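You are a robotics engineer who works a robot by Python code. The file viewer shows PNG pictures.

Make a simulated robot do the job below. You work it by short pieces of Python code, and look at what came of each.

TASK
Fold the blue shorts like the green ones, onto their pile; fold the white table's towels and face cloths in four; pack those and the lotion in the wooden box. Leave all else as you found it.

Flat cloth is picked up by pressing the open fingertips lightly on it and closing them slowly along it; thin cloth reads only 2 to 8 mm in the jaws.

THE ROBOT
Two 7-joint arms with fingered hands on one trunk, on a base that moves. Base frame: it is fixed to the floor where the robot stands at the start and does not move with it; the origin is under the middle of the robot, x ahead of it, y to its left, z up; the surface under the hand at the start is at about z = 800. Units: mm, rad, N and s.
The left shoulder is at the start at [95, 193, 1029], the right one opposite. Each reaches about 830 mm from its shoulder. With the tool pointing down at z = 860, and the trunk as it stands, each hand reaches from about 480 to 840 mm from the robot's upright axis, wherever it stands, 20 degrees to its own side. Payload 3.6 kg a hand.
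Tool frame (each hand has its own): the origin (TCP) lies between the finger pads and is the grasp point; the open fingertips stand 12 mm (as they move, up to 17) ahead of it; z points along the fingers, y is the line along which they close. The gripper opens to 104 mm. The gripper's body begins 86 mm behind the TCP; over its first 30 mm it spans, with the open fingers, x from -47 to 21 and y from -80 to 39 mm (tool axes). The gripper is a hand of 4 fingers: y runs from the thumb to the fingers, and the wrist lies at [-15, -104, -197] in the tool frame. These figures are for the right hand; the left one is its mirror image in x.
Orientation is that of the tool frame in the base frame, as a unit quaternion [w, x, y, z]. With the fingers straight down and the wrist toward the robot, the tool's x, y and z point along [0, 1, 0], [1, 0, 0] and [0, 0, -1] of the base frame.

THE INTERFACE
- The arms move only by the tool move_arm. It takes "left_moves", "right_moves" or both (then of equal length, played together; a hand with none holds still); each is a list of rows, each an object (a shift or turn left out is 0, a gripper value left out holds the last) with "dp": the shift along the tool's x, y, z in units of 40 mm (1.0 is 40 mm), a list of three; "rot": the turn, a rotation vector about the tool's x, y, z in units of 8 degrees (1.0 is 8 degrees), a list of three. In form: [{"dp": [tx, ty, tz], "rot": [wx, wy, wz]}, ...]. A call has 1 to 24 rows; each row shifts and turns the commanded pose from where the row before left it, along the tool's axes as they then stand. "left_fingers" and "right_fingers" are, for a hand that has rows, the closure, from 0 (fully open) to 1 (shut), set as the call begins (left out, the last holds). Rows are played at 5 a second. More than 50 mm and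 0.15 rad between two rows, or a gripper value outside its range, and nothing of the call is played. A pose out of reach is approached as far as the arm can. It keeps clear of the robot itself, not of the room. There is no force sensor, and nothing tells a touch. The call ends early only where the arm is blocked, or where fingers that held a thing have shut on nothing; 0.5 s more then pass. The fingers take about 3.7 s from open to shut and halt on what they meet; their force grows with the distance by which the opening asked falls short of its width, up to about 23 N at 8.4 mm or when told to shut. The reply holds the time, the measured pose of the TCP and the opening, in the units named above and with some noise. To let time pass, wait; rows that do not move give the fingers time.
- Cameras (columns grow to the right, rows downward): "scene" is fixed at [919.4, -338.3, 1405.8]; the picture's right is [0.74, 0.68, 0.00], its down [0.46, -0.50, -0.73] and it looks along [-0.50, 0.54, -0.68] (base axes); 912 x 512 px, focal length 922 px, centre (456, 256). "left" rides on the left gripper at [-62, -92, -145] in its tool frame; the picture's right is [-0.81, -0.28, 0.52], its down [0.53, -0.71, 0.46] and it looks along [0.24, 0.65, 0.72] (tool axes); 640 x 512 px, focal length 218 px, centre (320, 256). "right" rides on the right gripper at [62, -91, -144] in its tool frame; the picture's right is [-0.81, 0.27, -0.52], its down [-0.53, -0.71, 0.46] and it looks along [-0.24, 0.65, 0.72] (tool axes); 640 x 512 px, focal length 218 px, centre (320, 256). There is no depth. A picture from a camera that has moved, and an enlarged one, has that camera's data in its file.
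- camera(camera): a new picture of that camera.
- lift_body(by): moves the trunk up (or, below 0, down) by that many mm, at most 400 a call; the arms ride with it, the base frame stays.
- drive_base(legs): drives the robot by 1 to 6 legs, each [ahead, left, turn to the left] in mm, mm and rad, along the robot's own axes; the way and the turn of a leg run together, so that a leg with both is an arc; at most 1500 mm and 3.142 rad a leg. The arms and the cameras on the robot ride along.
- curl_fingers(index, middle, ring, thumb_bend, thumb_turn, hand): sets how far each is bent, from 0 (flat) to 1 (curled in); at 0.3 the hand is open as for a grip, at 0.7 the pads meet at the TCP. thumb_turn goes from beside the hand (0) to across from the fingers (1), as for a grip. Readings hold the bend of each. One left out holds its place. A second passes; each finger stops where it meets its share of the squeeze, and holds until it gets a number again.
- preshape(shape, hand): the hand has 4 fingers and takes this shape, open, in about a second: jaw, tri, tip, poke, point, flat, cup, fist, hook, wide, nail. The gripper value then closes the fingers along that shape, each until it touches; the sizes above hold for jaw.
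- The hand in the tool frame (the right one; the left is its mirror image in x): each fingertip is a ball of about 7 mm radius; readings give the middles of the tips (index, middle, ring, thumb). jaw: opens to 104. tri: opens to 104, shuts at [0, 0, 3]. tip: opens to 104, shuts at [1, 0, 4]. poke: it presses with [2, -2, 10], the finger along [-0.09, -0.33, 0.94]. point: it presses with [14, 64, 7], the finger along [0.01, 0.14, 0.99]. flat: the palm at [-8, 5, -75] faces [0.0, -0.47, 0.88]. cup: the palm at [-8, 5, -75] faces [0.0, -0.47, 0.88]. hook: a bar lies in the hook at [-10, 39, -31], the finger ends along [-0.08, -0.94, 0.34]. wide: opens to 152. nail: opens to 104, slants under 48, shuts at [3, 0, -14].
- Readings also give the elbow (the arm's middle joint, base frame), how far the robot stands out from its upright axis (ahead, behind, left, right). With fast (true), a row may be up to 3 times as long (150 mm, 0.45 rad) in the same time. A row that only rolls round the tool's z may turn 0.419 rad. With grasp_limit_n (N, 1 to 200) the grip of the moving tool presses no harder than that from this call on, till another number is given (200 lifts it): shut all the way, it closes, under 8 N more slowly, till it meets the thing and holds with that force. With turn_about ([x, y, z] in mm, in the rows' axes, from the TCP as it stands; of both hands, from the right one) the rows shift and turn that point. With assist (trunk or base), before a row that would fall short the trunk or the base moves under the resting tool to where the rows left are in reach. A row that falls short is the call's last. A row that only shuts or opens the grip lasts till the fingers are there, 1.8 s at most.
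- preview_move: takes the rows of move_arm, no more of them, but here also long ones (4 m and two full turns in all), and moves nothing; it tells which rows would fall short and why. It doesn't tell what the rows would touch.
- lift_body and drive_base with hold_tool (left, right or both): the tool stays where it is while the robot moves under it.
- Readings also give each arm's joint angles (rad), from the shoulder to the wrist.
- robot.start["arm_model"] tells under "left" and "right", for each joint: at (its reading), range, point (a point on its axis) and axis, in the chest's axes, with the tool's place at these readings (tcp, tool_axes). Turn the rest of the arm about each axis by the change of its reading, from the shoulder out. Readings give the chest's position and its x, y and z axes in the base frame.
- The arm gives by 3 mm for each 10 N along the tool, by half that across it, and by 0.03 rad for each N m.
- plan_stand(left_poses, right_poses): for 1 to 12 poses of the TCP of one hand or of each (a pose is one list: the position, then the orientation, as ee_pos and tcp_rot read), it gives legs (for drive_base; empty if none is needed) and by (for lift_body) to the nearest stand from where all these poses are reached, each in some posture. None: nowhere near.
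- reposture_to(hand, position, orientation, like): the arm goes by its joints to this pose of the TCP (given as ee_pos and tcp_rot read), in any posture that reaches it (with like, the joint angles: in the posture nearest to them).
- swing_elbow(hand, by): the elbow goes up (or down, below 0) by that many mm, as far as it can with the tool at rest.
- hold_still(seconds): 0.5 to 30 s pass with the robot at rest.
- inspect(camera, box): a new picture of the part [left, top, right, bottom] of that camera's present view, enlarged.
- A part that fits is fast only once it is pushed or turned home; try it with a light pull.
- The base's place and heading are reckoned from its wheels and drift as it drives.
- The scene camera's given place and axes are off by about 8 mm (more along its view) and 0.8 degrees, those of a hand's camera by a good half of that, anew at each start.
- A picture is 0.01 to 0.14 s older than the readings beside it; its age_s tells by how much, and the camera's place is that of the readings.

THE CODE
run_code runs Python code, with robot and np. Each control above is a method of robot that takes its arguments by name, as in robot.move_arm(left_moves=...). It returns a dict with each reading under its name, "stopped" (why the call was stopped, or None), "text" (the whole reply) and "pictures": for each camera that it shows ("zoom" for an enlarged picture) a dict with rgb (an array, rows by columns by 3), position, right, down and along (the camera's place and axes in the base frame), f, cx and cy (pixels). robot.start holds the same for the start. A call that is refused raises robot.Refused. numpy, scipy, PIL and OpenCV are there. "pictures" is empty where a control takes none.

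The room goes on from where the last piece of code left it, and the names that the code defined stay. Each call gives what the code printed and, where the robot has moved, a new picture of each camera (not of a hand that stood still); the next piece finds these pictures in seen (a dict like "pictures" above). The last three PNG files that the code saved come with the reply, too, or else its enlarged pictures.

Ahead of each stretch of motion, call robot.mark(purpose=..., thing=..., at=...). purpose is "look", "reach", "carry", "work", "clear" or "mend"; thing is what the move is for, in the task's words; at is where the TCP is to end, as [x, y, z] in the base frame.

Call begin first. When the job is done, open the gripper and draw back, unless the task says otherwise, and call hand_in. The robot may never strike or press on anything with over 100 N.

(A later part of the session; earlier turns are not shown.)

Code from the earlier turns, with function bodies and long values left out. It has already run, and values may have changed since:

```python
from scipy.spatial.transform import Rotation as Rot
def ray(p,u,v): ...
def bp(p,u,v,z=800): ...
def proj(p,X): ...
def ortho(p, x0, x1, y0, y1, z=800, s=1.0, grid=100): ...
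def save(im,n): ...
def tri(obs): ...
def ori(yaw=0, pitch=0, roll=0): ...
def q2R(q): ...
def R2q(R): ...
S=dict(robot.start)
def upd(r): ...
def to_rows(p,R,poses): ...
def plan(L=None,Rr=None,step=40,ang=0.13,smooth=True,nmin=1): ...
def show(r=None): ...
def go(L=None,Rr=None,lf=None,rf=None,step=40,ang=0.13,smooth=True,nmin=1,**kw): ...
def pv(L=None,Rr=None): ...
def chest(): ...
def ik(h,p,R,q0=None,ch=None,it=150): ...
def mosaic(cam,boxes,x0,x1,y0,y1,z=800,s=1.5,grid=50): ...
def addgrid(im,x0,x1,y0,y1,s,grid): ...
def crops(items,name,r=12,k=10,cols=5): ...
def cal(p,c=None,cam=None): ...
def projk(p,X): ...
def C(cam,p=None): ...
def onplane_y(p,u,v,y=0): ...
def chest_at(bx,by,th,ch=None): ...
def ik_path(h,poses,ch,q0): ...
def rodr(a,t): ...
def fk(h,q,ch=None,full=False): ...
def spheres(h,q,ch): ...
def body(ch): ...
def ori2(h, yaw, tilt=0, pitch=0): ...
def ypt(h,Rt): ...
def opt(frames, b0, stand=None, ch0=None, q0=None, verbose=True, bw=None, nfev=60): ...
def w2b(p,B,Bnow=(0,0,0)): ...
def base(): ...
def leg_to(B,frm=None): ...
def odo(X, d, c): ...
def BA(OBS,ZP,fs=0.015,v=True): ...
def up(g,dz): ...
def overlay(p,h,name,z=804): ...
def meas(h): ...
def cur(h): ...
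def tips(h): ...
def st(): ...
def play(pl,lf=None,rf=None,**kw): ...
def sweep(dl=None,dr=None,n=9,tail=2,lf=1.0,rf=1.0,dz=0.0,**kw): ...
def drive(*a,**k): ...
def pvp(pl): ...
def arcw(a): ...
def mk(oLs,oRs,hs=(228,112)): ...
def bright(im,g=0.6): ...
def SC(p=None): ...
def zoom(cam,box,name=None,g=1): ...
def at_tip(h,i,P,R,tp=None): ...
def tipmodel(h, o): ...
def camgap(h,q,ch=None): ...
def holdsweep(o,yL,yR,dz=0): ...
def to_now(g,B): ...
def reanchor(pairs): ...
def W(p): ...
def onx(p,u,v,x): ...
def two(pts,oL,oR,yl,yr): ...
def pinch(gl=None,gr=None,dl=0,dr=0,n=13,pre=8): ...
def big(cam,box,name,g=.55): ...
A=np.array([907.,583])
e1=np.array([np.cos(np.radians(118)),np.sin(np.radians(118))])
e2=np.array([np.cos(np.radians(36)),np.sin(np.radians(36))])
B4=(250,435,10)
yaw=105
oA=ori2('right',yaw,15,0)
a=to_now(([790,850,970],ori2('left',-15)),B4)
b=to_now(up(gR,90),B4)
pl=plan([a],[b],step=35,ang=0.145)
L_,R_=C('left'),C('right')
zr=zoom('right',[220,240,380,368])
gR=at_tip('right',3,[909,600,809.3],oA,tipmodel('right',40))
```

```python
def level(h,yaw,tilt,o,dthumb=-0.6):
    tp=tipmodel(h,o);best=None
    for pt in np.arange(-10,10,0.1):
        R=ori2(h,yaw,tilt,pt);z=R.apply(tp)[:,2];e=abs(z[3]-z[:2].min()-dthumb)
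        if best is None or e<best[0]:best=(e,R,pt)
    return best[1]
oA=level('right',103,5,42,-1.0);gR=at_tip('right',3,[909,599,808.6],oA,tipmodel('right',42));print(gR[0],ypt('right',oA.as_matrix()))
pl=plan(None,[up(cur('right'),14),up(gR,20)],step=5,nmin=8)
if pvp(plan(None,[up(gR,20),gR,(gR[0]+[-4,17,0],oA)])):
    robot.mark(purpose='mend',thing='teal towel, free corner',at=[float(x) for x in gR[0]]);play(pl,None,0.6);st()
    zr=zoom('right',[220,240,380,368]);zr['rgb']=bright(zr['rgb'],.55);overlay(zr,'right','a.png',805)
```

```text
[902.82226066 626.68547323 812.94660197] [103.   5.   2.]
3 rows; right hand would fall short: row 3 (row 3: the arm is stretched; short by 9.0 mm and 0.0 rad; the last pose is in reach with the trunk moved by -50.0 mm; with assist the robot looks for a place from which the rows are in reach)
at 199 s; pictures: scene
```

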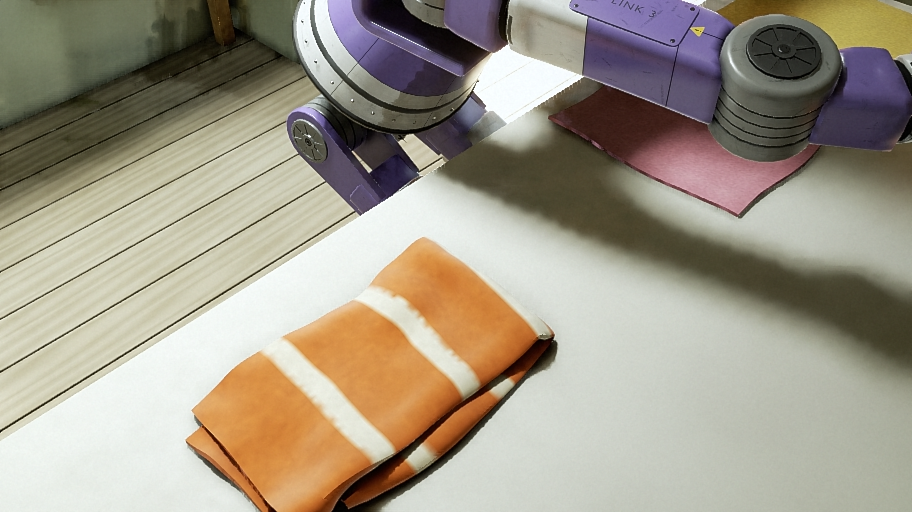

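```python
oA=level('right',96,8,42,-1.0);gR=at_tip('right',3,[907,599,808.4],oA,tipmodel('right',42));print(gR[0],ypt('right',oA.as_matrix()))
pl=plan(None,[up(cur('right'),14),up(gR,20)],step=5,nmin=8)
if pvp(plan(None,[up(gR,20),gR,(gR[0]+[-1,12,0],oA)])):
    robot.mark(purpose='mend',thing='teal towel, free corner',at=[float(x) for x in gR[0]]);play(pl,None,0.6);st()
    zr=zoom('right',[220,240,380,368]);zr['rgb']=bright(zr['rgb'],.55);overlay(zr,'right','a.png',805)
```

```text
[904.06990726 627.19033597 812.90137251] [96.   8.   2.3]
3 rows; every row is in reach
left [788.5 851.9 970.4] d [0. 0. 0.] [-14.7   0.2  -0. ] open 36.1 j [2.203, 1.063, -1.108, 1.513, 1.538, -1.382, 0.0]
   tips [[811.0, 839.8, 966.4], [814.6, 856.2, 967.8], [820.0, 872.7, 970.9], [764.5, 858.4, 966.7]]
right [904.5 627.3 833. ] d [0.4 0.1 0.1] [96.2  8.3  2.4] open 41.7 j [2.114, 0.087, -1.328, 0.75, 1.796, -1.124, -0.986]
   tips [[896.3, 654.7, 829.7], [912.6, 656.1, 833.2], [927.8, 659.5, 838.4], [908.0, 599.5, 828.6]]
t 201.0 base [255.3 434.8  10.4] stopped None
at 201 s; pictures: scene, right, a.png
```

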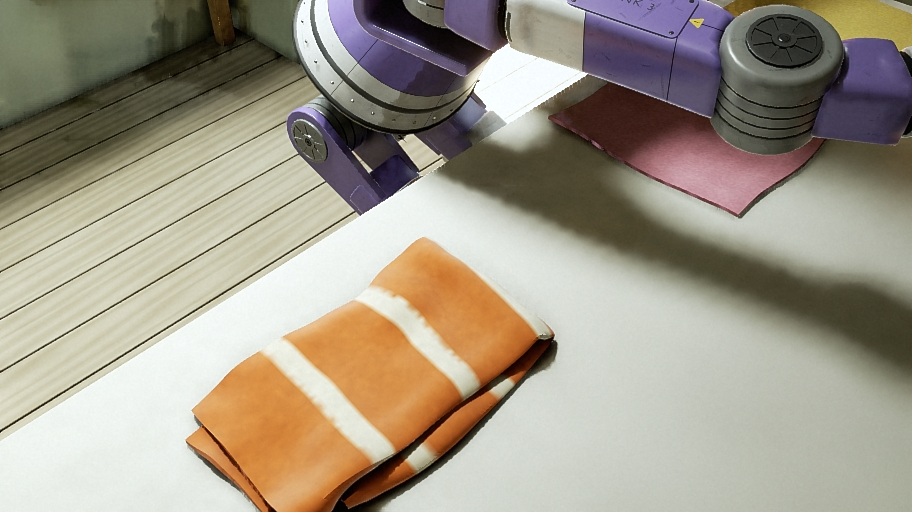

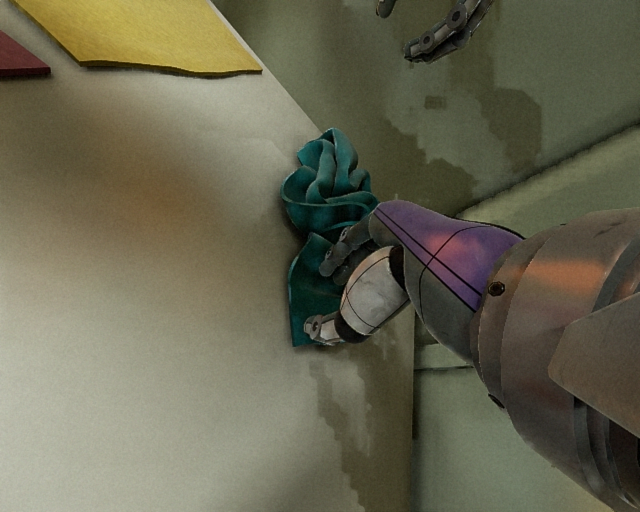

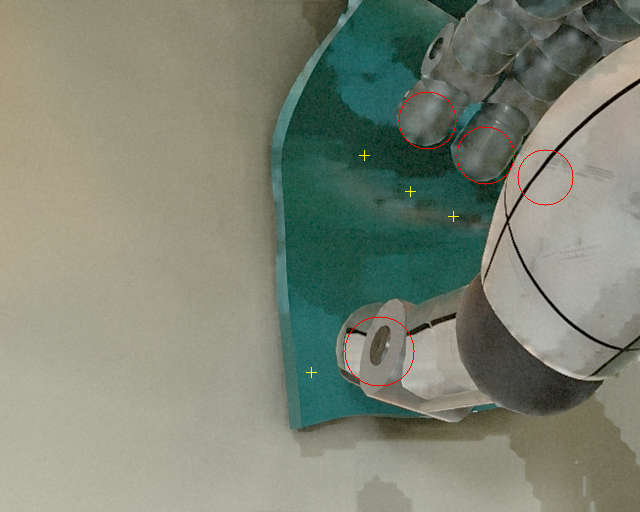

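```python
gR=(gR[0]+[0,-3,0],oA)
pinch(None,gR,0,11,n=7,pre=6)
zoom('right',[240,240,400,368],'a.png',.55);
```

```text
left [788.2 851.9 970.6] d [0. 0. 0.] [-14.7   0.2  -0. ] open 36.1 j [2.203, 1.063, -1.108, 1.513, 1.538, -1.382, 0.0]
   tips [[810.7, 839.8, 966.6], [814.3, 856.2, 968.0], [819.7, 872.7, 971.1], [764.2, 858.4, 966.9]]
right [903.7 624.3 814.7] d [-0.4  0.1  1.8] [96.2  8.4  2.4] open 42.0 j [2.079, 0.099, -1.326, 0.766, 1.782, -1.101, -0.998]
   tips [[895.5, 651.7, 811.4], [911.8, 653.1, 814.9], [927.0, 656.5, 820.2], [907.2, 596.5, 810.3]]
t 201.8 base [255.2 434.8  10.4] stopped None
left [788.1 851.9 970.6] d [0. 0. 0.] [-14.7   0.2  -0. ] open 36.1 j [2.203, 1.063, -1.108, 1.513, 1.538, -1.382, 0.0]
   tips [[810.6, 839.8, 966.6], [814.2, 856.2, 968.0], [819.6, 872.7, 971.1], [764.1, 858.4, 966.9]]
right [902.9 636.4 815.4] d [-0.   1.3  2.5] [96.3  8.5  2.5] open 0.0 j [2.082, 0.056, -1.321, 0.714, 1.778, -1.101, -1.011]
   tips [[896.9, 640.9, 809.8], [913.9, 644.1, 811.9], [928.8, 643.9, 819.6], [904.2, 623.6, 811.2]]
t 203.8 base [255.3 434.8  10.4] stopped None
[[-6.0, 24.8, 4.0], [10.8, 24.1, 2.6], [28.1, 25.2, -0.4], [0.2, -24.9, 3.7]] [[6.3, 4.9, 4.9], [-11.1, 6.3, 5.5], [-26.9, 4.8, 0.0], [0.6, -13.0, 3.6]]
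at 204 s; pictures: scene, right, a.png
```

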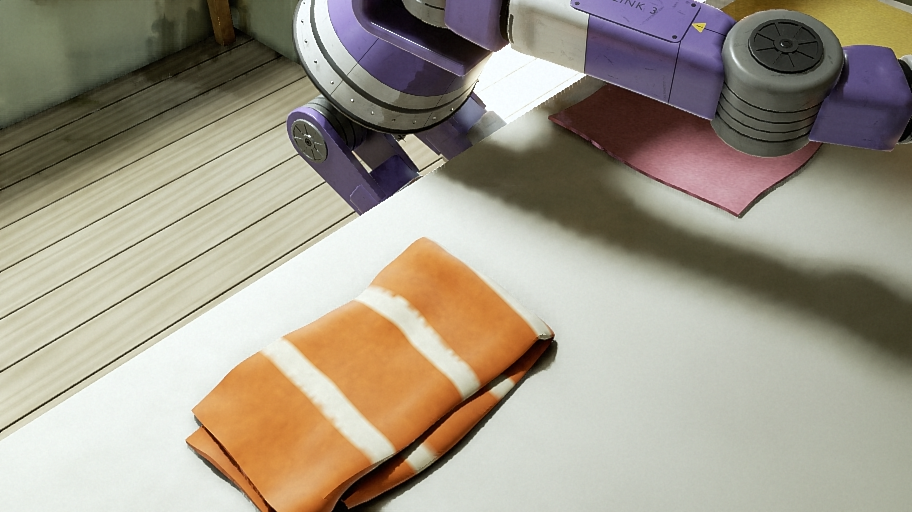

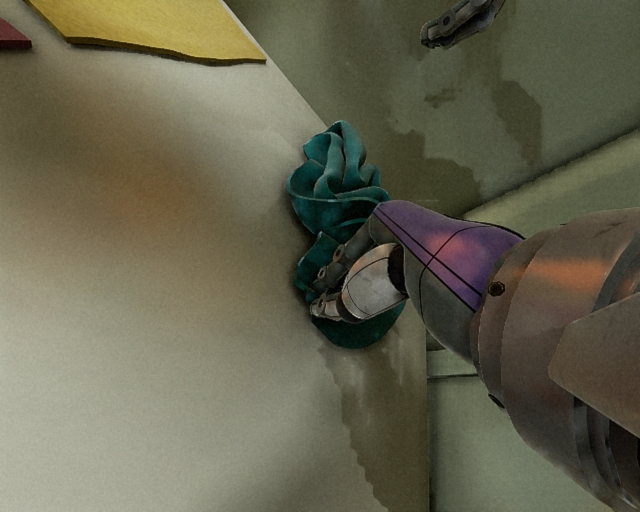

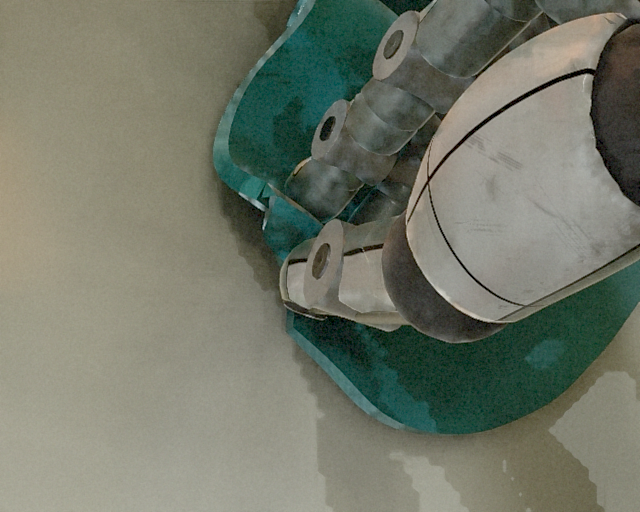

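```python
WR=[([897,622,865],ori2('right',94,10,3)),([865,500,925],ori2('right',88,12,5)),([835,345,940],ori2('right',80,12,8))]
pl=plan(None,WR,step=24)
if pvp(pl):
    robot.mark(purpose='work',thing='pull out the long edge of the teal towel',at=WR[-1][0]);play(pl);st()
    robot.camera(camera='left');zoom('left',[290,60,560,360],'a.png',.5)
```

```text
15 rows; every row is in reach
left [788.4 852.  970.3] d [0. 0. 0.] [-14.7   0.2  -0. ] open 36.1 j [2.201, 1.063, -1.108, 1.513, 1.538, -1.382, 0.0]
   tips [[810.9, 839.9, 966.3], [814.5, 856.3, 967.7], [819.9, 872.8, 970.8], [764.4, 858.5, 966.6]]
right [834.7 345.4 939.7] d [0. 0. 0.] [80.1 12.   8.3] open 0.0 j [2.145, 1.119, -1.204, 1.803, 1.859, -1.098, -0.606]
   tips [[829.6, 351.1, 935.4], [849.8, 347.2, 938.7], [860.4, 340.3, 945.7], [836.1, 334.2, 934.5]]
t 207.7 base [255.2 434.8  10.4] stopped None
at 208 s; pictures: scene, right, a.png
```

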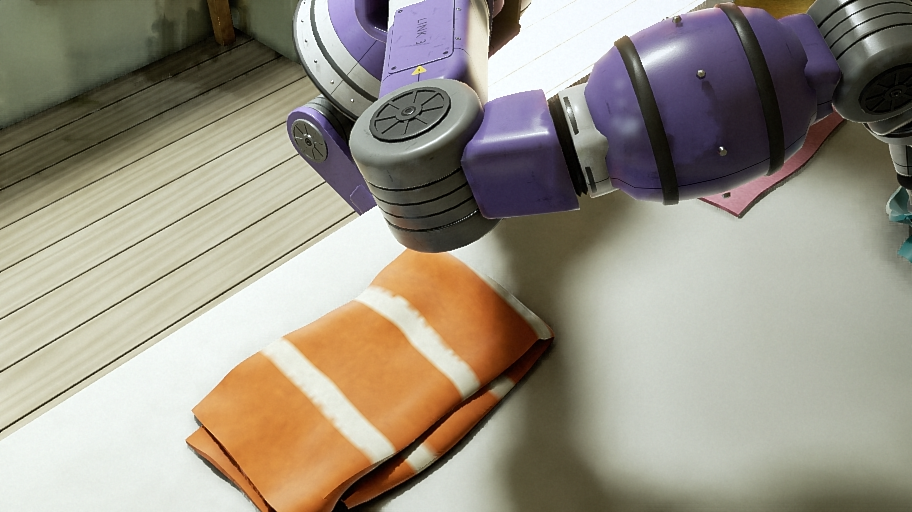

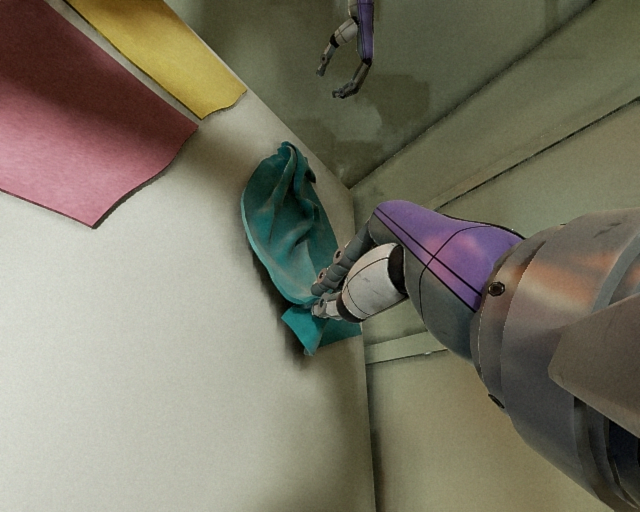

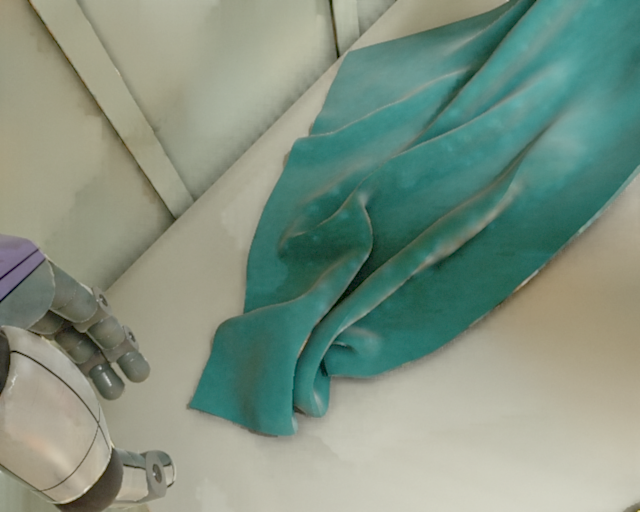

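```python
r=robot.camera(camera='left');L_=C('left',r['pictures']['left']);R_=C('right')
zl=zoom('left',[355,250,465,338],'a.png',.5);zr=zoom('right',[235,135,325,207],'b.png',.55)
zl0=zoom('left',[330,20,640,340]);save(bright(ortho(zl0,740,1100,400,900,z=805,s=2,grid=50),.55),'c.png')
```

```text
at 208 s; pictures: a.png, b.png, c.png
```

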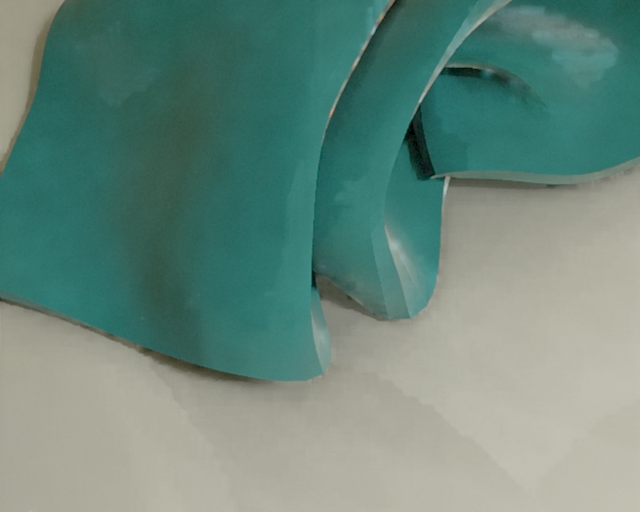

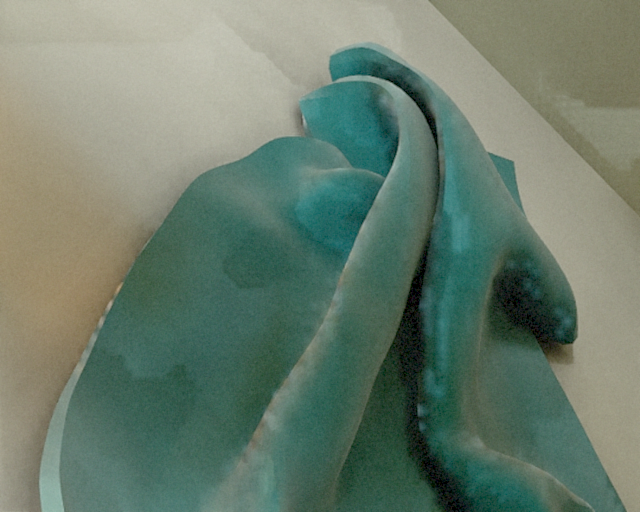

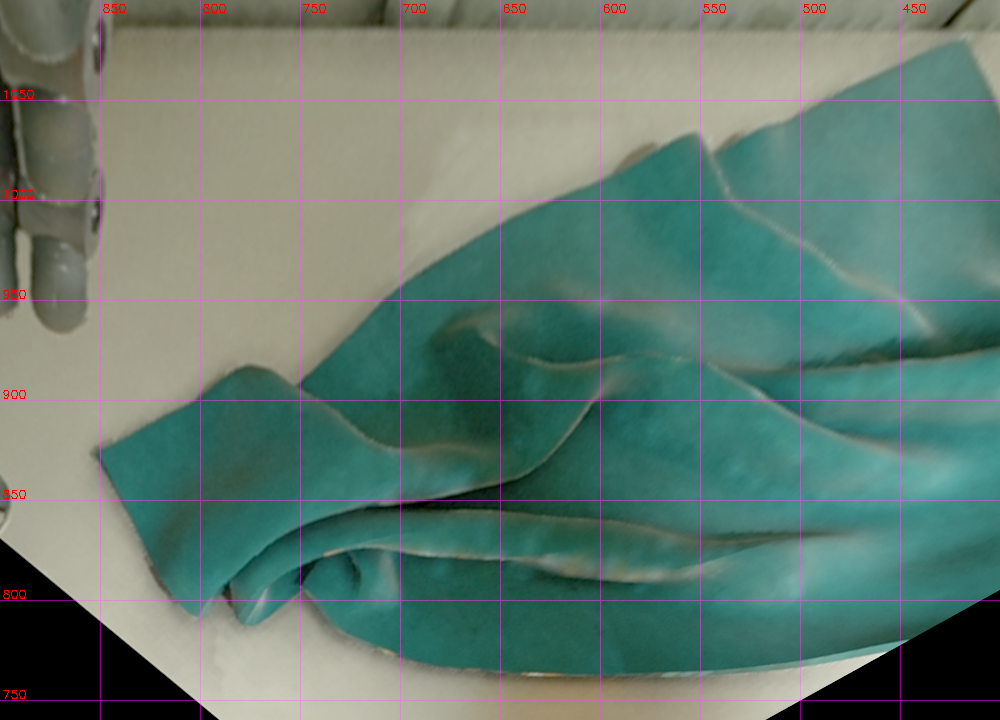

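```python
print(tri([(zl,432,178),(zr,335,150)]),bp(zl,432,178,810))
oC=level('left',-110,3,40,-0.8);gL=at_tip('left',3,[799,731,808.6],oC,tipmodel('left',40));print(gL[0],ypt('left',oC.as_matrix()))
pl=plan([([790,760,920],ori2('left',-70,2,0)),up(gL,45)],None,step=30,ang=0.145)
o=ik_path('left',pl['left'],None,S['left_joint angles']);print([x[3].round().tolist() for x in o[::2]])
if pvp(plan([([790,760,920],ori2('left',-70,2,0)),up(gL,45),gL,(gL[0]+[-5,-14,0],oC)],None,step=30,ang=0.145)):
    robot.mark(purpose='reach',thing='teal towel, second corner',at=[float(x) for x in gL[0]]);play(pl,0.615,None);st();print(S['left_elbow'])
    zl=zoom('left',[270,220,470,380]);zl['rgb']=bright(zl['rgb'],.55);overlay(zl,'left','a.png',805)
```

```text
(array([800.83420426, 752.4113732 , 813.19968717]), [array([11. ,  9.1]), array([8.5, 3.8])]) [805.23045547 751.66056469 810.        ]
[788.9999619  705.49116324 812.69137063] [-110.     3.     1.7]
[[439.0, 928.0, 1039.0], [453.0, 922.0, 1032.0], [472.0, 911.0, 1024.0], [493.0, 896.0, 1017.0], [516.0, 878.0, 1008.0], [538.0, 855.0, 999.0]]
14 rows; every row is in reach
left [789.4 705.1 857.5] d [0. 0. 0.] [-110.2    2.9    1.7] open 40.3 j [2.032, 0.583, -1.114, 1.052, 1.955, -1.796, -1.56]
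   tips [[774.5, 681.5, 854.4], [790.3, 675.6, 856.0], [806.2, 668.5, 859.9], [800.0, 730.7, 853.2]]
right [835.4 345.5 939.7] d [0. 0. 0.] [80.1 12.   8.2] open 0.0 j [2.145, 1.115, -1.206, 1.799, 1.857, -1.101, -0.606]
   tips [[830.3, 351.2, 935.4], [850.5, 347.3, 938.7], [861.1, 340.4, 945.7], [836.8, 334.3, 934.5]]
t 211.0 base [255.3 434.8  10.4] stopped None
[550.0, 840.0, 994.0]
at 211 s; pictures: scene, left, a.png
```

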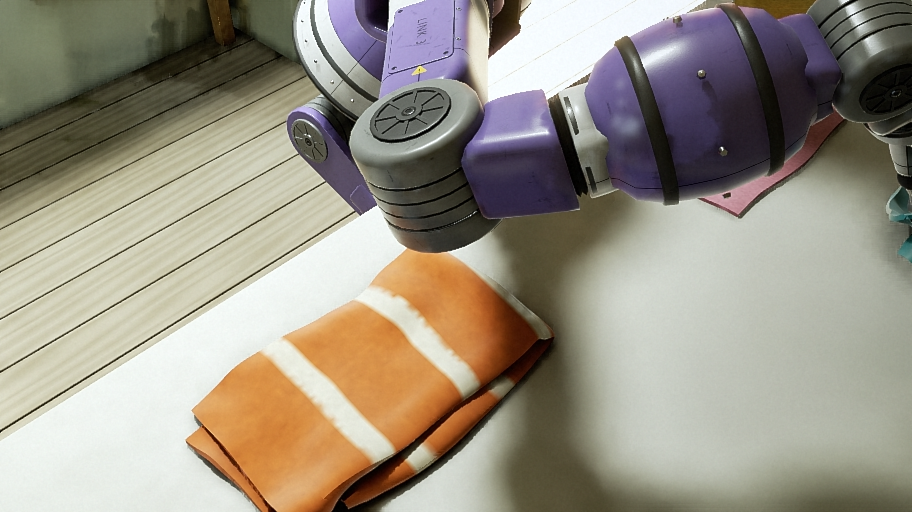

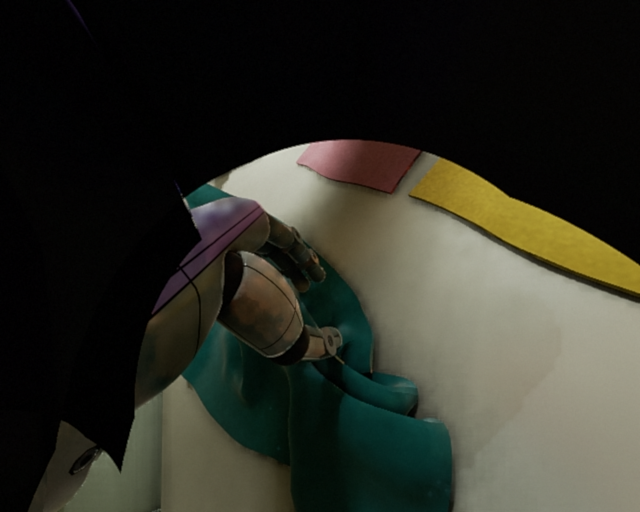

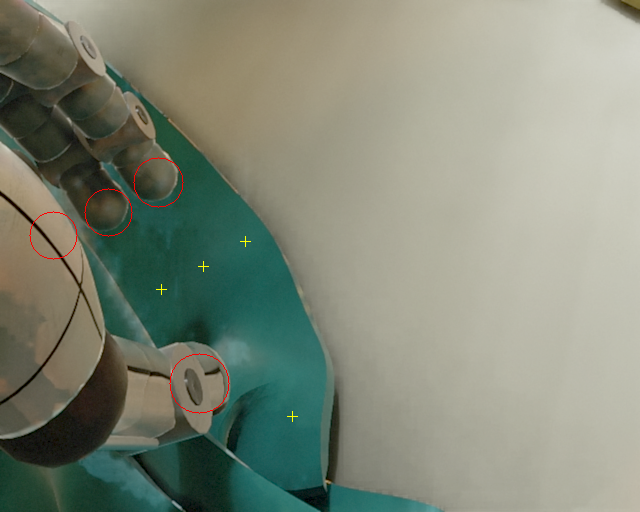

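```python
gL=(gL[0]+[0,2,0],oC)
pinch(gL,None,12,0,n=7,pre=8)
zoom('left',[270,220,470,380],'a.png',.55);
```

```text
left off by [-0.3  0.3  4.1] 0.007
left [788.7 707.8 816.8] d [-0.3  0.3  4.1] [-110.     3.3    1.4] open 42.0 j [1.953, 0.592, -1.112, 1.063, 1.913, -1.742, -1.609]
   tips [[773.9, 684.1, 813.5], [789.7, 678.3, 815.2], [805.6, 671.3, 819.2], [799.6, 734.0, 812.9]]
right [834.9 345.5 940. ] d [0. 0. 0.] [80.1 12.   8.2] open 0.0 j [2.145, 1.115, -1.206, 1.799, 1.859, -1.1, -0.606]
   tips [[831.3, 352.4, 934.1], [849.4, 349.2, 938.3], [860.6, 340.4, 946.0], [836.3, 334.3, 934.8]]
t 212.3 base [255.2 434.8  10.4] stopped None
left [785.  696.4 816.4] d [0.1 0.2 3.7] [-109.9    3.2    1.5] open 2.8 j [1.941, 0.597, -1.107, 1.115, 1.915, -1.723, -1.569]
   tips [[777.8, 694.4, 811.2], [794.1, 689.2, 811.6], [811.0, 687.5, 817.0], [793.3, 714.2, 812.5]]
right [835.  345.3 939.9] d [0. 0. 0.] [80.1 12.   8.2] open 0.0 j [2.145, 1.115, -1.206, 1.799, 1.859, -1.1, -0.606]
   tips [[831.4, 352.2, 934.0], [849.5, 349.0, 938.2], [860.7, 340.2, 945.9], [836.4, 334.1, 934.7]]
t 214.4 base [255.2 434.8  10.4] stopped None
[[-6.4, 4.2, 5.0], [10.7, 3.6, 5.5], [27.5, -0.4, 0.9], [1.6, -19.7, 3.5]] [[6.0, 5.3, 5.6], [-12.8, 5.8, 5.3], [-26.9, 0.3, -0.4], [-2.5, -11.4, 4.2]]
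at 215 s; pictures: scene, left, a.png
```

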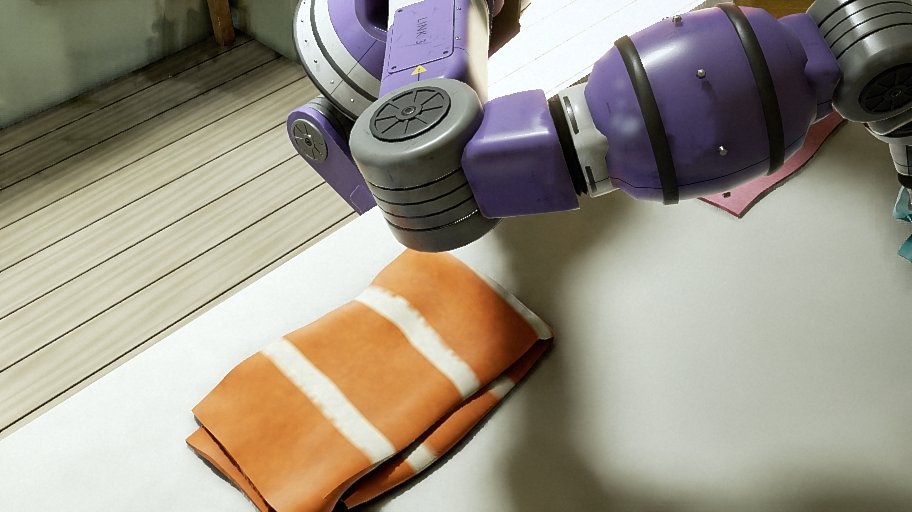

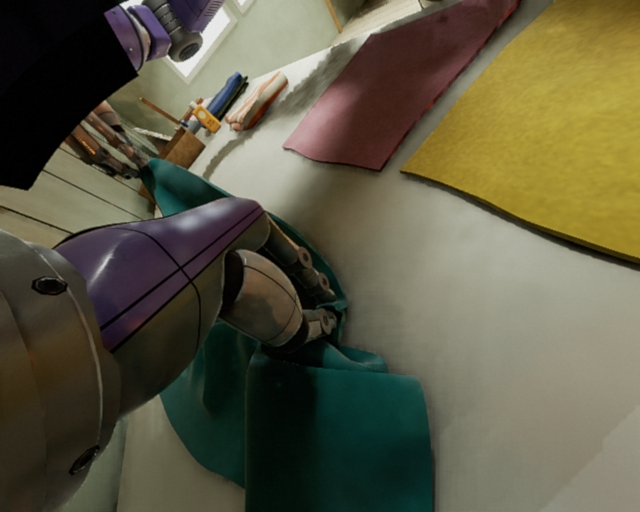

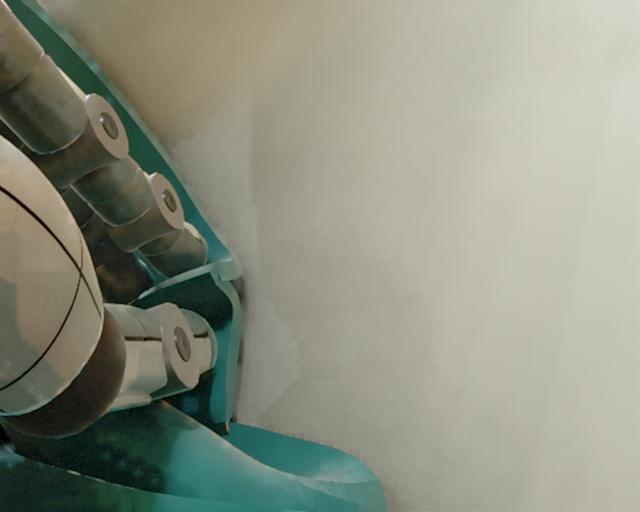

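```python
p,R=cur('left');robot.mark(purpose='work',thing='spread the teal towel',at=[780,690,880])
go([(p+[0,0,8],R),(p+[-4,-4,70],ori2('left',-100,5,3))],None,step=12);st();print(S['left_fingertips'])
zoom('left',[240,220,480,460],'a.png',.55);zoom('right',[215,110,365,230],'b.png',.55);
```

```text
left [780.3 692.6 883.2] d [0. 0. 0.] [-99.9   5.2   3.2] open 0.0 j [2.011, 0.695, -1.059, 1.279, 1.984, -1.651, -1.312]
   tips [[774.9, 692.4, 878.7], [789.9, 689.7, 880.9], [806.9, 688.3, 886.0], [783.2, 704.9, 879.1]]
right [835.2 345.6 939.8] d [0. 0. 0.] [80.1 11.9  8.2] open 0.0 j [2.185, 1.121, -1.253, 1.799, 1.874, -1.086, -0.611]
   tips [[831.6, 352.5, 933.9], [849.7, 349.3, 938.1], [861.0, 340.5, 945.7], [836.6, 334.4, 934.6]]
t 217.0 base [255.2 434.8  10.4] stopped None
[[-5.7, 0.9, 4.1], [9.7, 1.1, 3.3], [27.1, -0.2, -0.3], [0.4, -12.8, 3.4]]
at 217 s; pictures: scene, left, a.png, b.png
```

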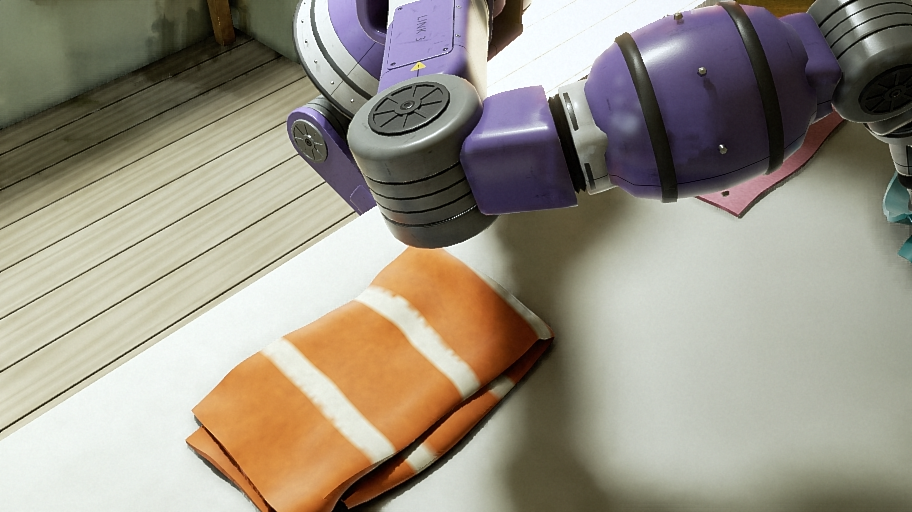

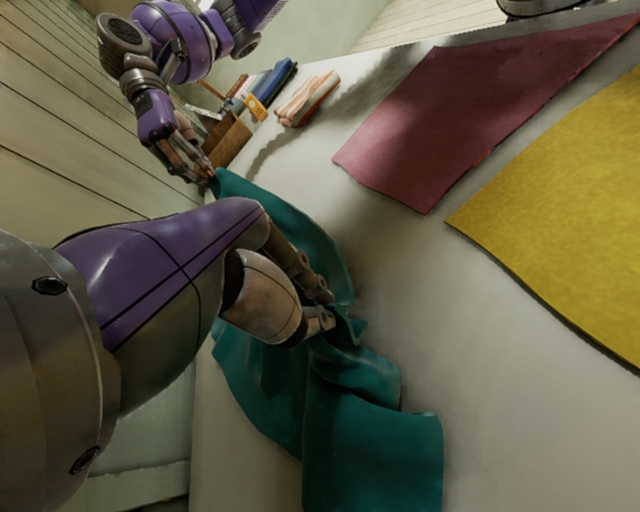

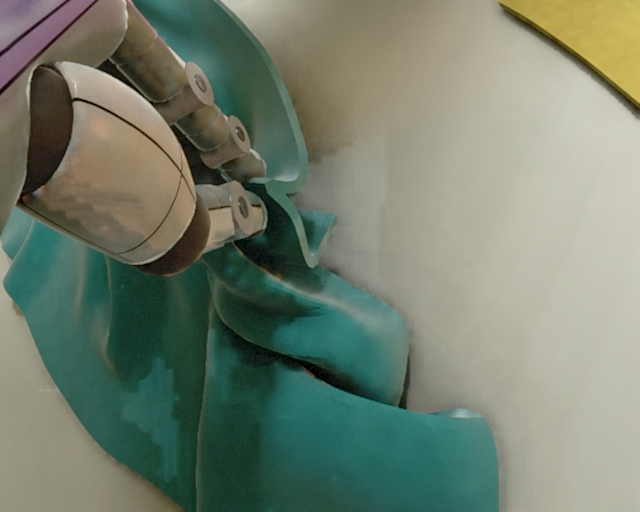

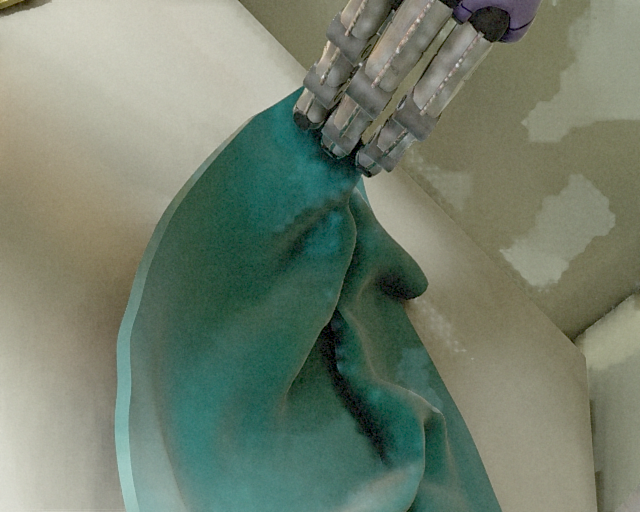

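```python
def rp(x,y,z,B=None):
    b=base() if B is None else B;return Rot.from_euler('z',b[2],degrees=True).apply([x,y,0])+[b[0],b[1],z]
def rpose(h,x,y,z,yaw,tilt=0,pitch=0,B=None):
    b=base() if B is None else B;return (rp(x,y,z,b),ori2(h,yaw+b[2],tilt,pitch))
def torel(p,B=None):
    b=base() if B is None else B;return Rot.from_euler('z',-b[2],degrees=True).apply(np.array(p,float)-[b[0],b[1],0])
print(torel(meas('left')[0]),torel(meas('right')[0]))
WL=[rpose('left',560,170,1000,-90,10,10),rpose('left',540,185,1180,-68,20,20)]
WR=[rpose('right',555,-195,1030,70,14,12),rpose('right',540,-205,1180,68,20,20)]
pl=plan(WL,WR,step=28)
for h in pl:
    o=ik_path(h,pl[h],None,S[h+'_joint angles']);print([(x[3].round().tolist(),camgap(h,x[0])[0]) for x in o[::3]])
if pvp(pl):
    robot.mark(purpose='work',thing='spread the teal towel',at=[float(x) for x in WL[-1][0]]);play(pl);st();print(S['left_elbow'])
```

```text
[562.92949218 159.06362513 883.2       ] [ 554.46803056 -192.150574    939.8       ]
[([518.0, 876.0, 1000.0], np.float64(44.0)), ([493.0, 897.0, 1025.0], np.float64(57.0)), ([476.0, 908.0, 1054.0], np.float64(69.0)), ([463.0, 910.0, 1086.0], np.float64(79.0))]
[([588.0, 30.0, 1040.0], np.float64(86.0)), ([592.0, 36.0, 1058.0], np.float64(83.0)), ([593.0, 40.0, 1078.0], np.float64(82.0)), ([593.0, 47.0, 1101.0], np.float64(81.0))]
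11 rows; every row is in reach
left [ 754.9  713.2 1179.6] d [0. 0. 0.] [-57.5  20.   19.7] open 0.0 j [2.461, 0.911, -0.888, 1.573, 1.843, -1.398, -0.403]
   tips [[751.6, 708.5, 1175.4], [765.3, 717.0, 1179.3], [774.5, 729.7, 1188.5], [751.0, 724.4, 1173.2]]
right [ 823.3  330.9 1180.3] d [0. 0. 0.] [78.3 20.4 19.7] open 0.0 j [2.58, 1.005, -1.068, 1.546, 1.963, -1.34, -0.494]
   tips [[821.2, 339.0, 1175.2], [838.6, 334.0, 1182.2], [847.2, 322.9, 1189.6], [824.3, 322.0, 1173.6]]
t 219.9 base [255.2 434.8  10.4] stopped None
[461.0, 908.0, 1099.0]
at 220 s; pictures: scene, right, left
```

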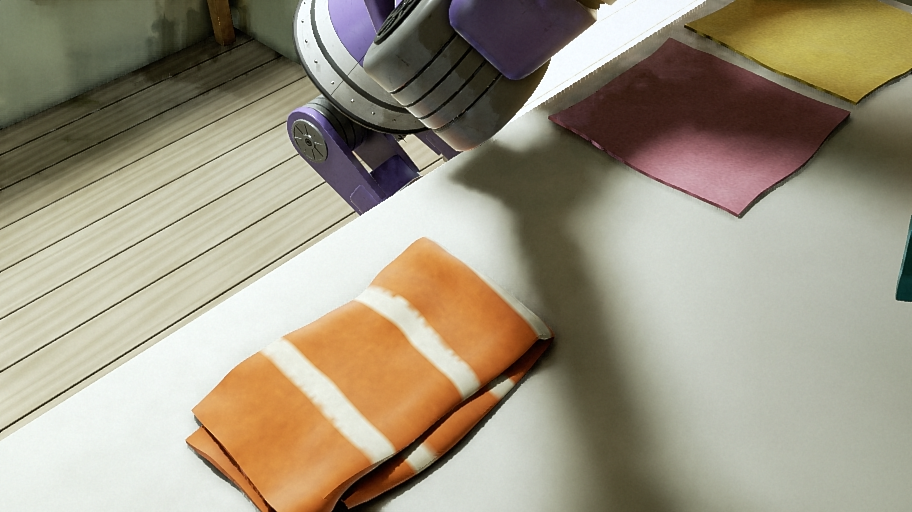

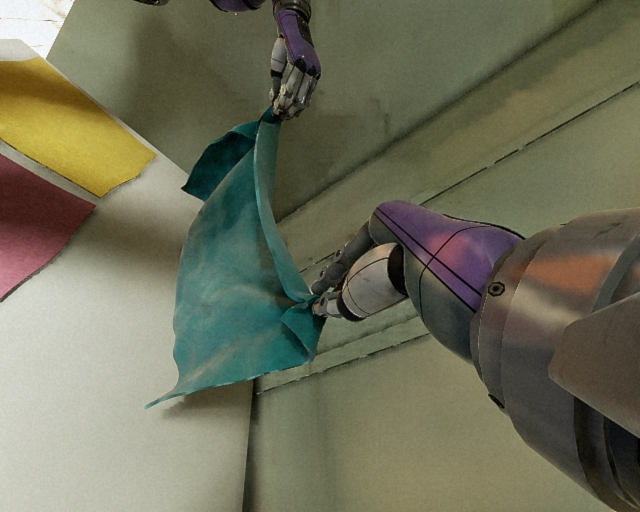

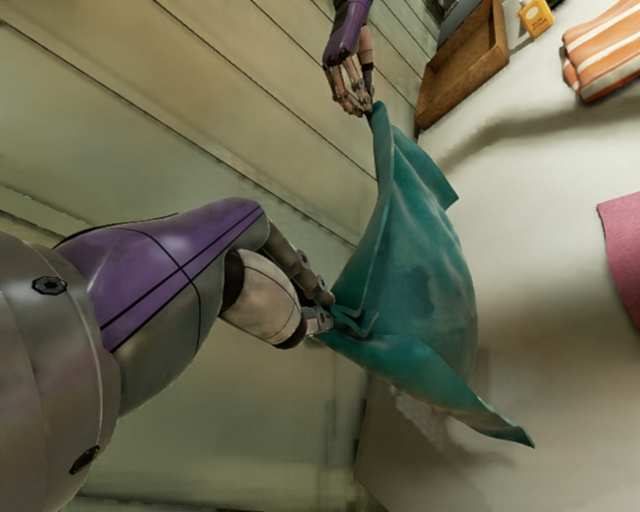

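```python
L_,R_=C('left'),C('right')
for n,a,b in(('BR',(459,198),(145,408)),('BL',(535,447),(181,188))):
    X,e=tri([(L_,*a),(R_,*b)]);print(n,torel(X).round(),np.round(e))
def onplane(p,u,v,xr):
    b=base();n=np.array([np.cos(np.radians(b[2])),np.sin(np.radians(b[2])),0]);d=ray(p,u,v);o=p['position'];return torel(o+d*((rp(xr,0,0)-o)@n)/(d@n)).round()
for xr in(510,525,540):print(xr,[onplane(L_,u,v,xr).tolist() for u,v in((390,150),(388,200),(375,255),(366,295))])
for xr in(520,550,580):print('bottom',xr,[onplane(L_,u,v,xr).tolist() for u,v in((466,255),(477,310),(474,360))],[onplane(R_,u,v,xr).tolist() for u,v in((178,270),(174,330))])
zoom('left',[290,80,550,460],'a.png',.6);zoom('right',[135,90,345,420],'b.png',.6);
```

```text
BR [ 553. -229.  873.] [[ 1. -0.]
 [ 1. -0.]]
BL [532. 229. 873.] [[2. 0.]
 [1. 0.]]
510 [[510.0, -51.0, 1146.0], [510.0, 52.0, 1144.0], [510.0, 135.0, 1155.0], [510.0, 175.0, 1160.0]]
525 [[525.0, -90.0, 1132.0], [525.0, 26.0, 1130.0], [525.0, 119.0, 1142.0], [525.0, 165.0, 1148.0]]
540 [[540.0, -130.0, 1117.0], [540.0, -0.0, 1115.0], [540.0, 104.0, 1129.0], [540.0, 155.0, 1135.0]]
bottom 520 [[520.0, 21.0, 974.0], [520.0, 108.0, 974.0], [520.0, 174.0, 1002.0]] [[520.0, -68.0, 960.0], [520.0, -165.0, 979.0]]
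bottom 550 [[550.0, -35.0, 906.0], [550.0, 73.0, 907.0], [550.0, 155.0, 941.0]] [[550.0, -20.0, 894.0], [550.0, -140.0, 916.0]]
bottom 580 [[580.0, -91.0, 838.0], [580.0, 38.0, 839.0], [580.0, 136.0, 879.0]] [[580.0, 28.0, 827.0], [580.0, -114.0, 854.0]]
at 224 s; pictures: a.png, b.png
```

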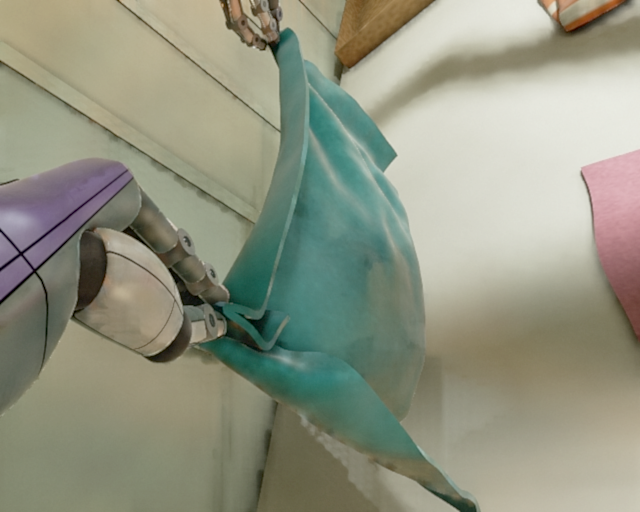

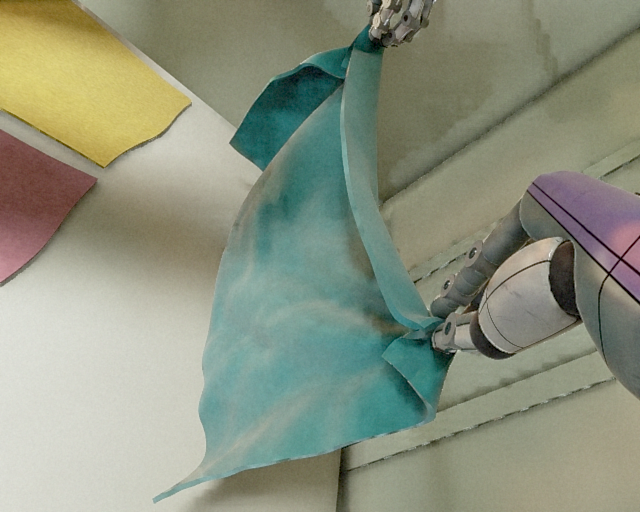

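```python
yl,yr=190,-211
pts=[(480,1168),(475,1138),(535,1075),(605,1008),(668,950)]
WL=[rpose('left',x,yl,z,yw,t,20) for (x,z),yw,t in zip(pts,(-70,-72,-75,-75,-75),(18,16,15,15,15))]
WR=[rpose('right',x,yr,z,yw,t,20) for (x,z),yw,t in zip(pts,(70,72,75,75,75),(18,16,15,15,15))]
pl=plan(WL,WR,step=20)
for h in pl:
    o=ik_path(h,pl[h],None,S[h+'_joint angles']);print([(x[3].round().tolist(),camgap(h,x[0])[0]) for x in o[::4]])
if pvp(pl):
    robot.mark(purpose='work',thing='first fold of the teal towel: lay the lower half',at=[float(x) for x in WL[-1][0]]);play(pl);st();print(S['left_elbow'])
```

```text
[([451.0, 914.0, 1096.0], np.float64(82.0)), ([412.0, 937.0, 1068.0], np.float64(83.0)), ([428.0, 933.0, 1044.0], np.float64(80.0)), ([452.0, 922.0, 1024.0], np.float64(79.0)), ([484.0, 902.0, 1005.0], np.float64(78.0))]
[([585.0, 41.0, 1108.0], np.float64(81.0)), ([554.0, 9.0, 1080.0], np.float64(81.0)), ([572.0, 19.0, 1062.0], np.float64(79.0)), ([596.0, 38.0, 1046.0], np.float64(79.0)), ([624.0, 68.0, 1028.0], np.float64(78.0))]
19 rows; every row is in reach
left [877.8 741.4 949.5] d [0. 0. 0.] [-64.6  15.2  20.2] open 0.0 j [1.986, 0.787, -0.927, 1.237, 1.913, -1.171, -1.025]
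   tips [[874.0, 736.8, 944.6], [888.6, 743.6, 948.4], [900.2, 755.1, 956.4], [875.2, 752.8, 942.8]]
right [949.3 348.3 948.4] d [0. 0. 0.] [85.5 14.9 20.1] open 0.0 j [2.089, 0.859, -1.119, 1.185, 2.089, -1.14, -1.129]
   tips [[945.5, 356.0, 943.7], [964.0, 353.8, 949.0], [974.9, 344.0, 955.3], [951.1, 339.7, 941.4]]
t 231.6 base [255.3 434.8  10.4] stopped None
[503.0, 887.0, 994.0]
at 232 s; pictures: scene, right, left
```

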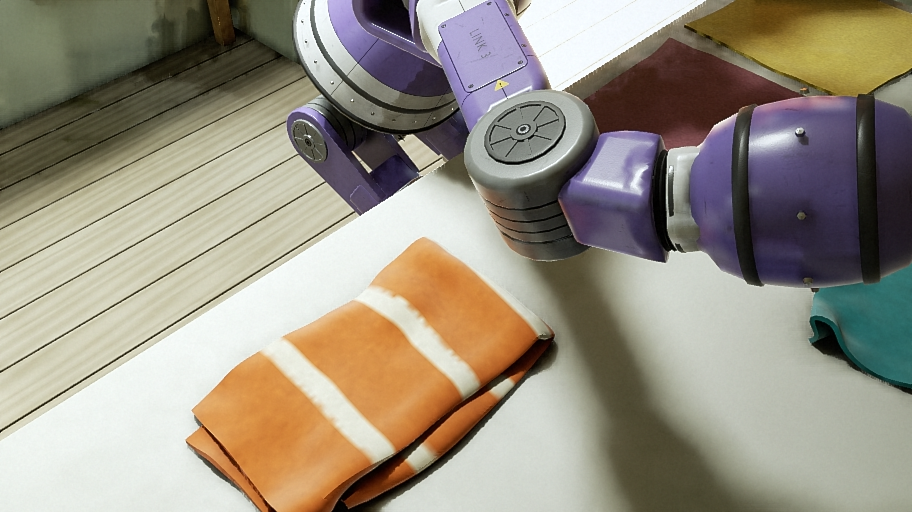

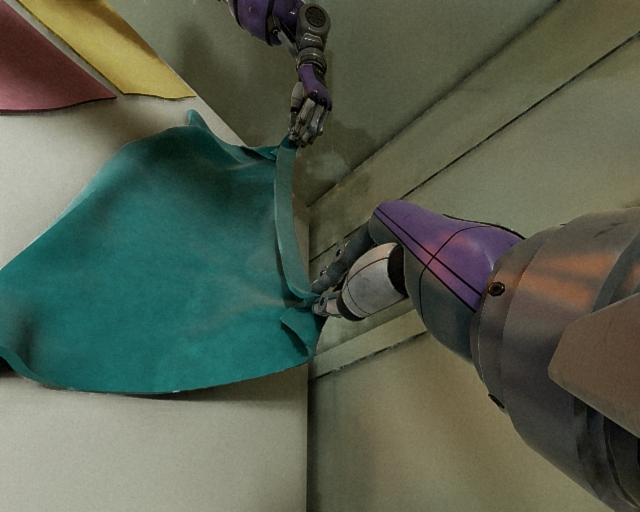

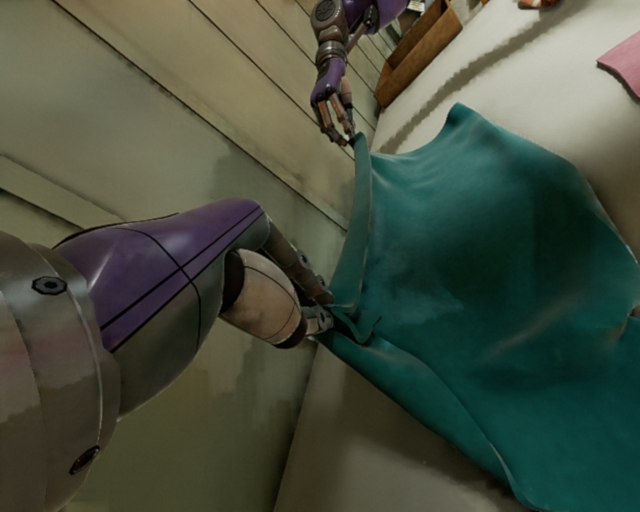

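```python
L_,R_=C('left'),C('right')
def rcam(p,B=None):
    b=base() if B is None else B;Rz=Rot.from_euler('z',-b[2],degrees=True).as_matrix();q=dict(p);q['position']=torel(p['position'],b)
    for k in('right','down','along'):q[k]=Rz@p[k]
    return q
save(np.hstack([bright(ortho(rcam(p),400,780,-340,340,z=804,s=1.1,grid=50),.6) for p in(L_,R_)]),'a.png')
zoom('scene',[770,260,912,410],'b.png',.6);zoom('right',[0,90,260,300],'c.png',.6);
```

```text
at 232 s; pictures: a.png, b.png, c.png
```

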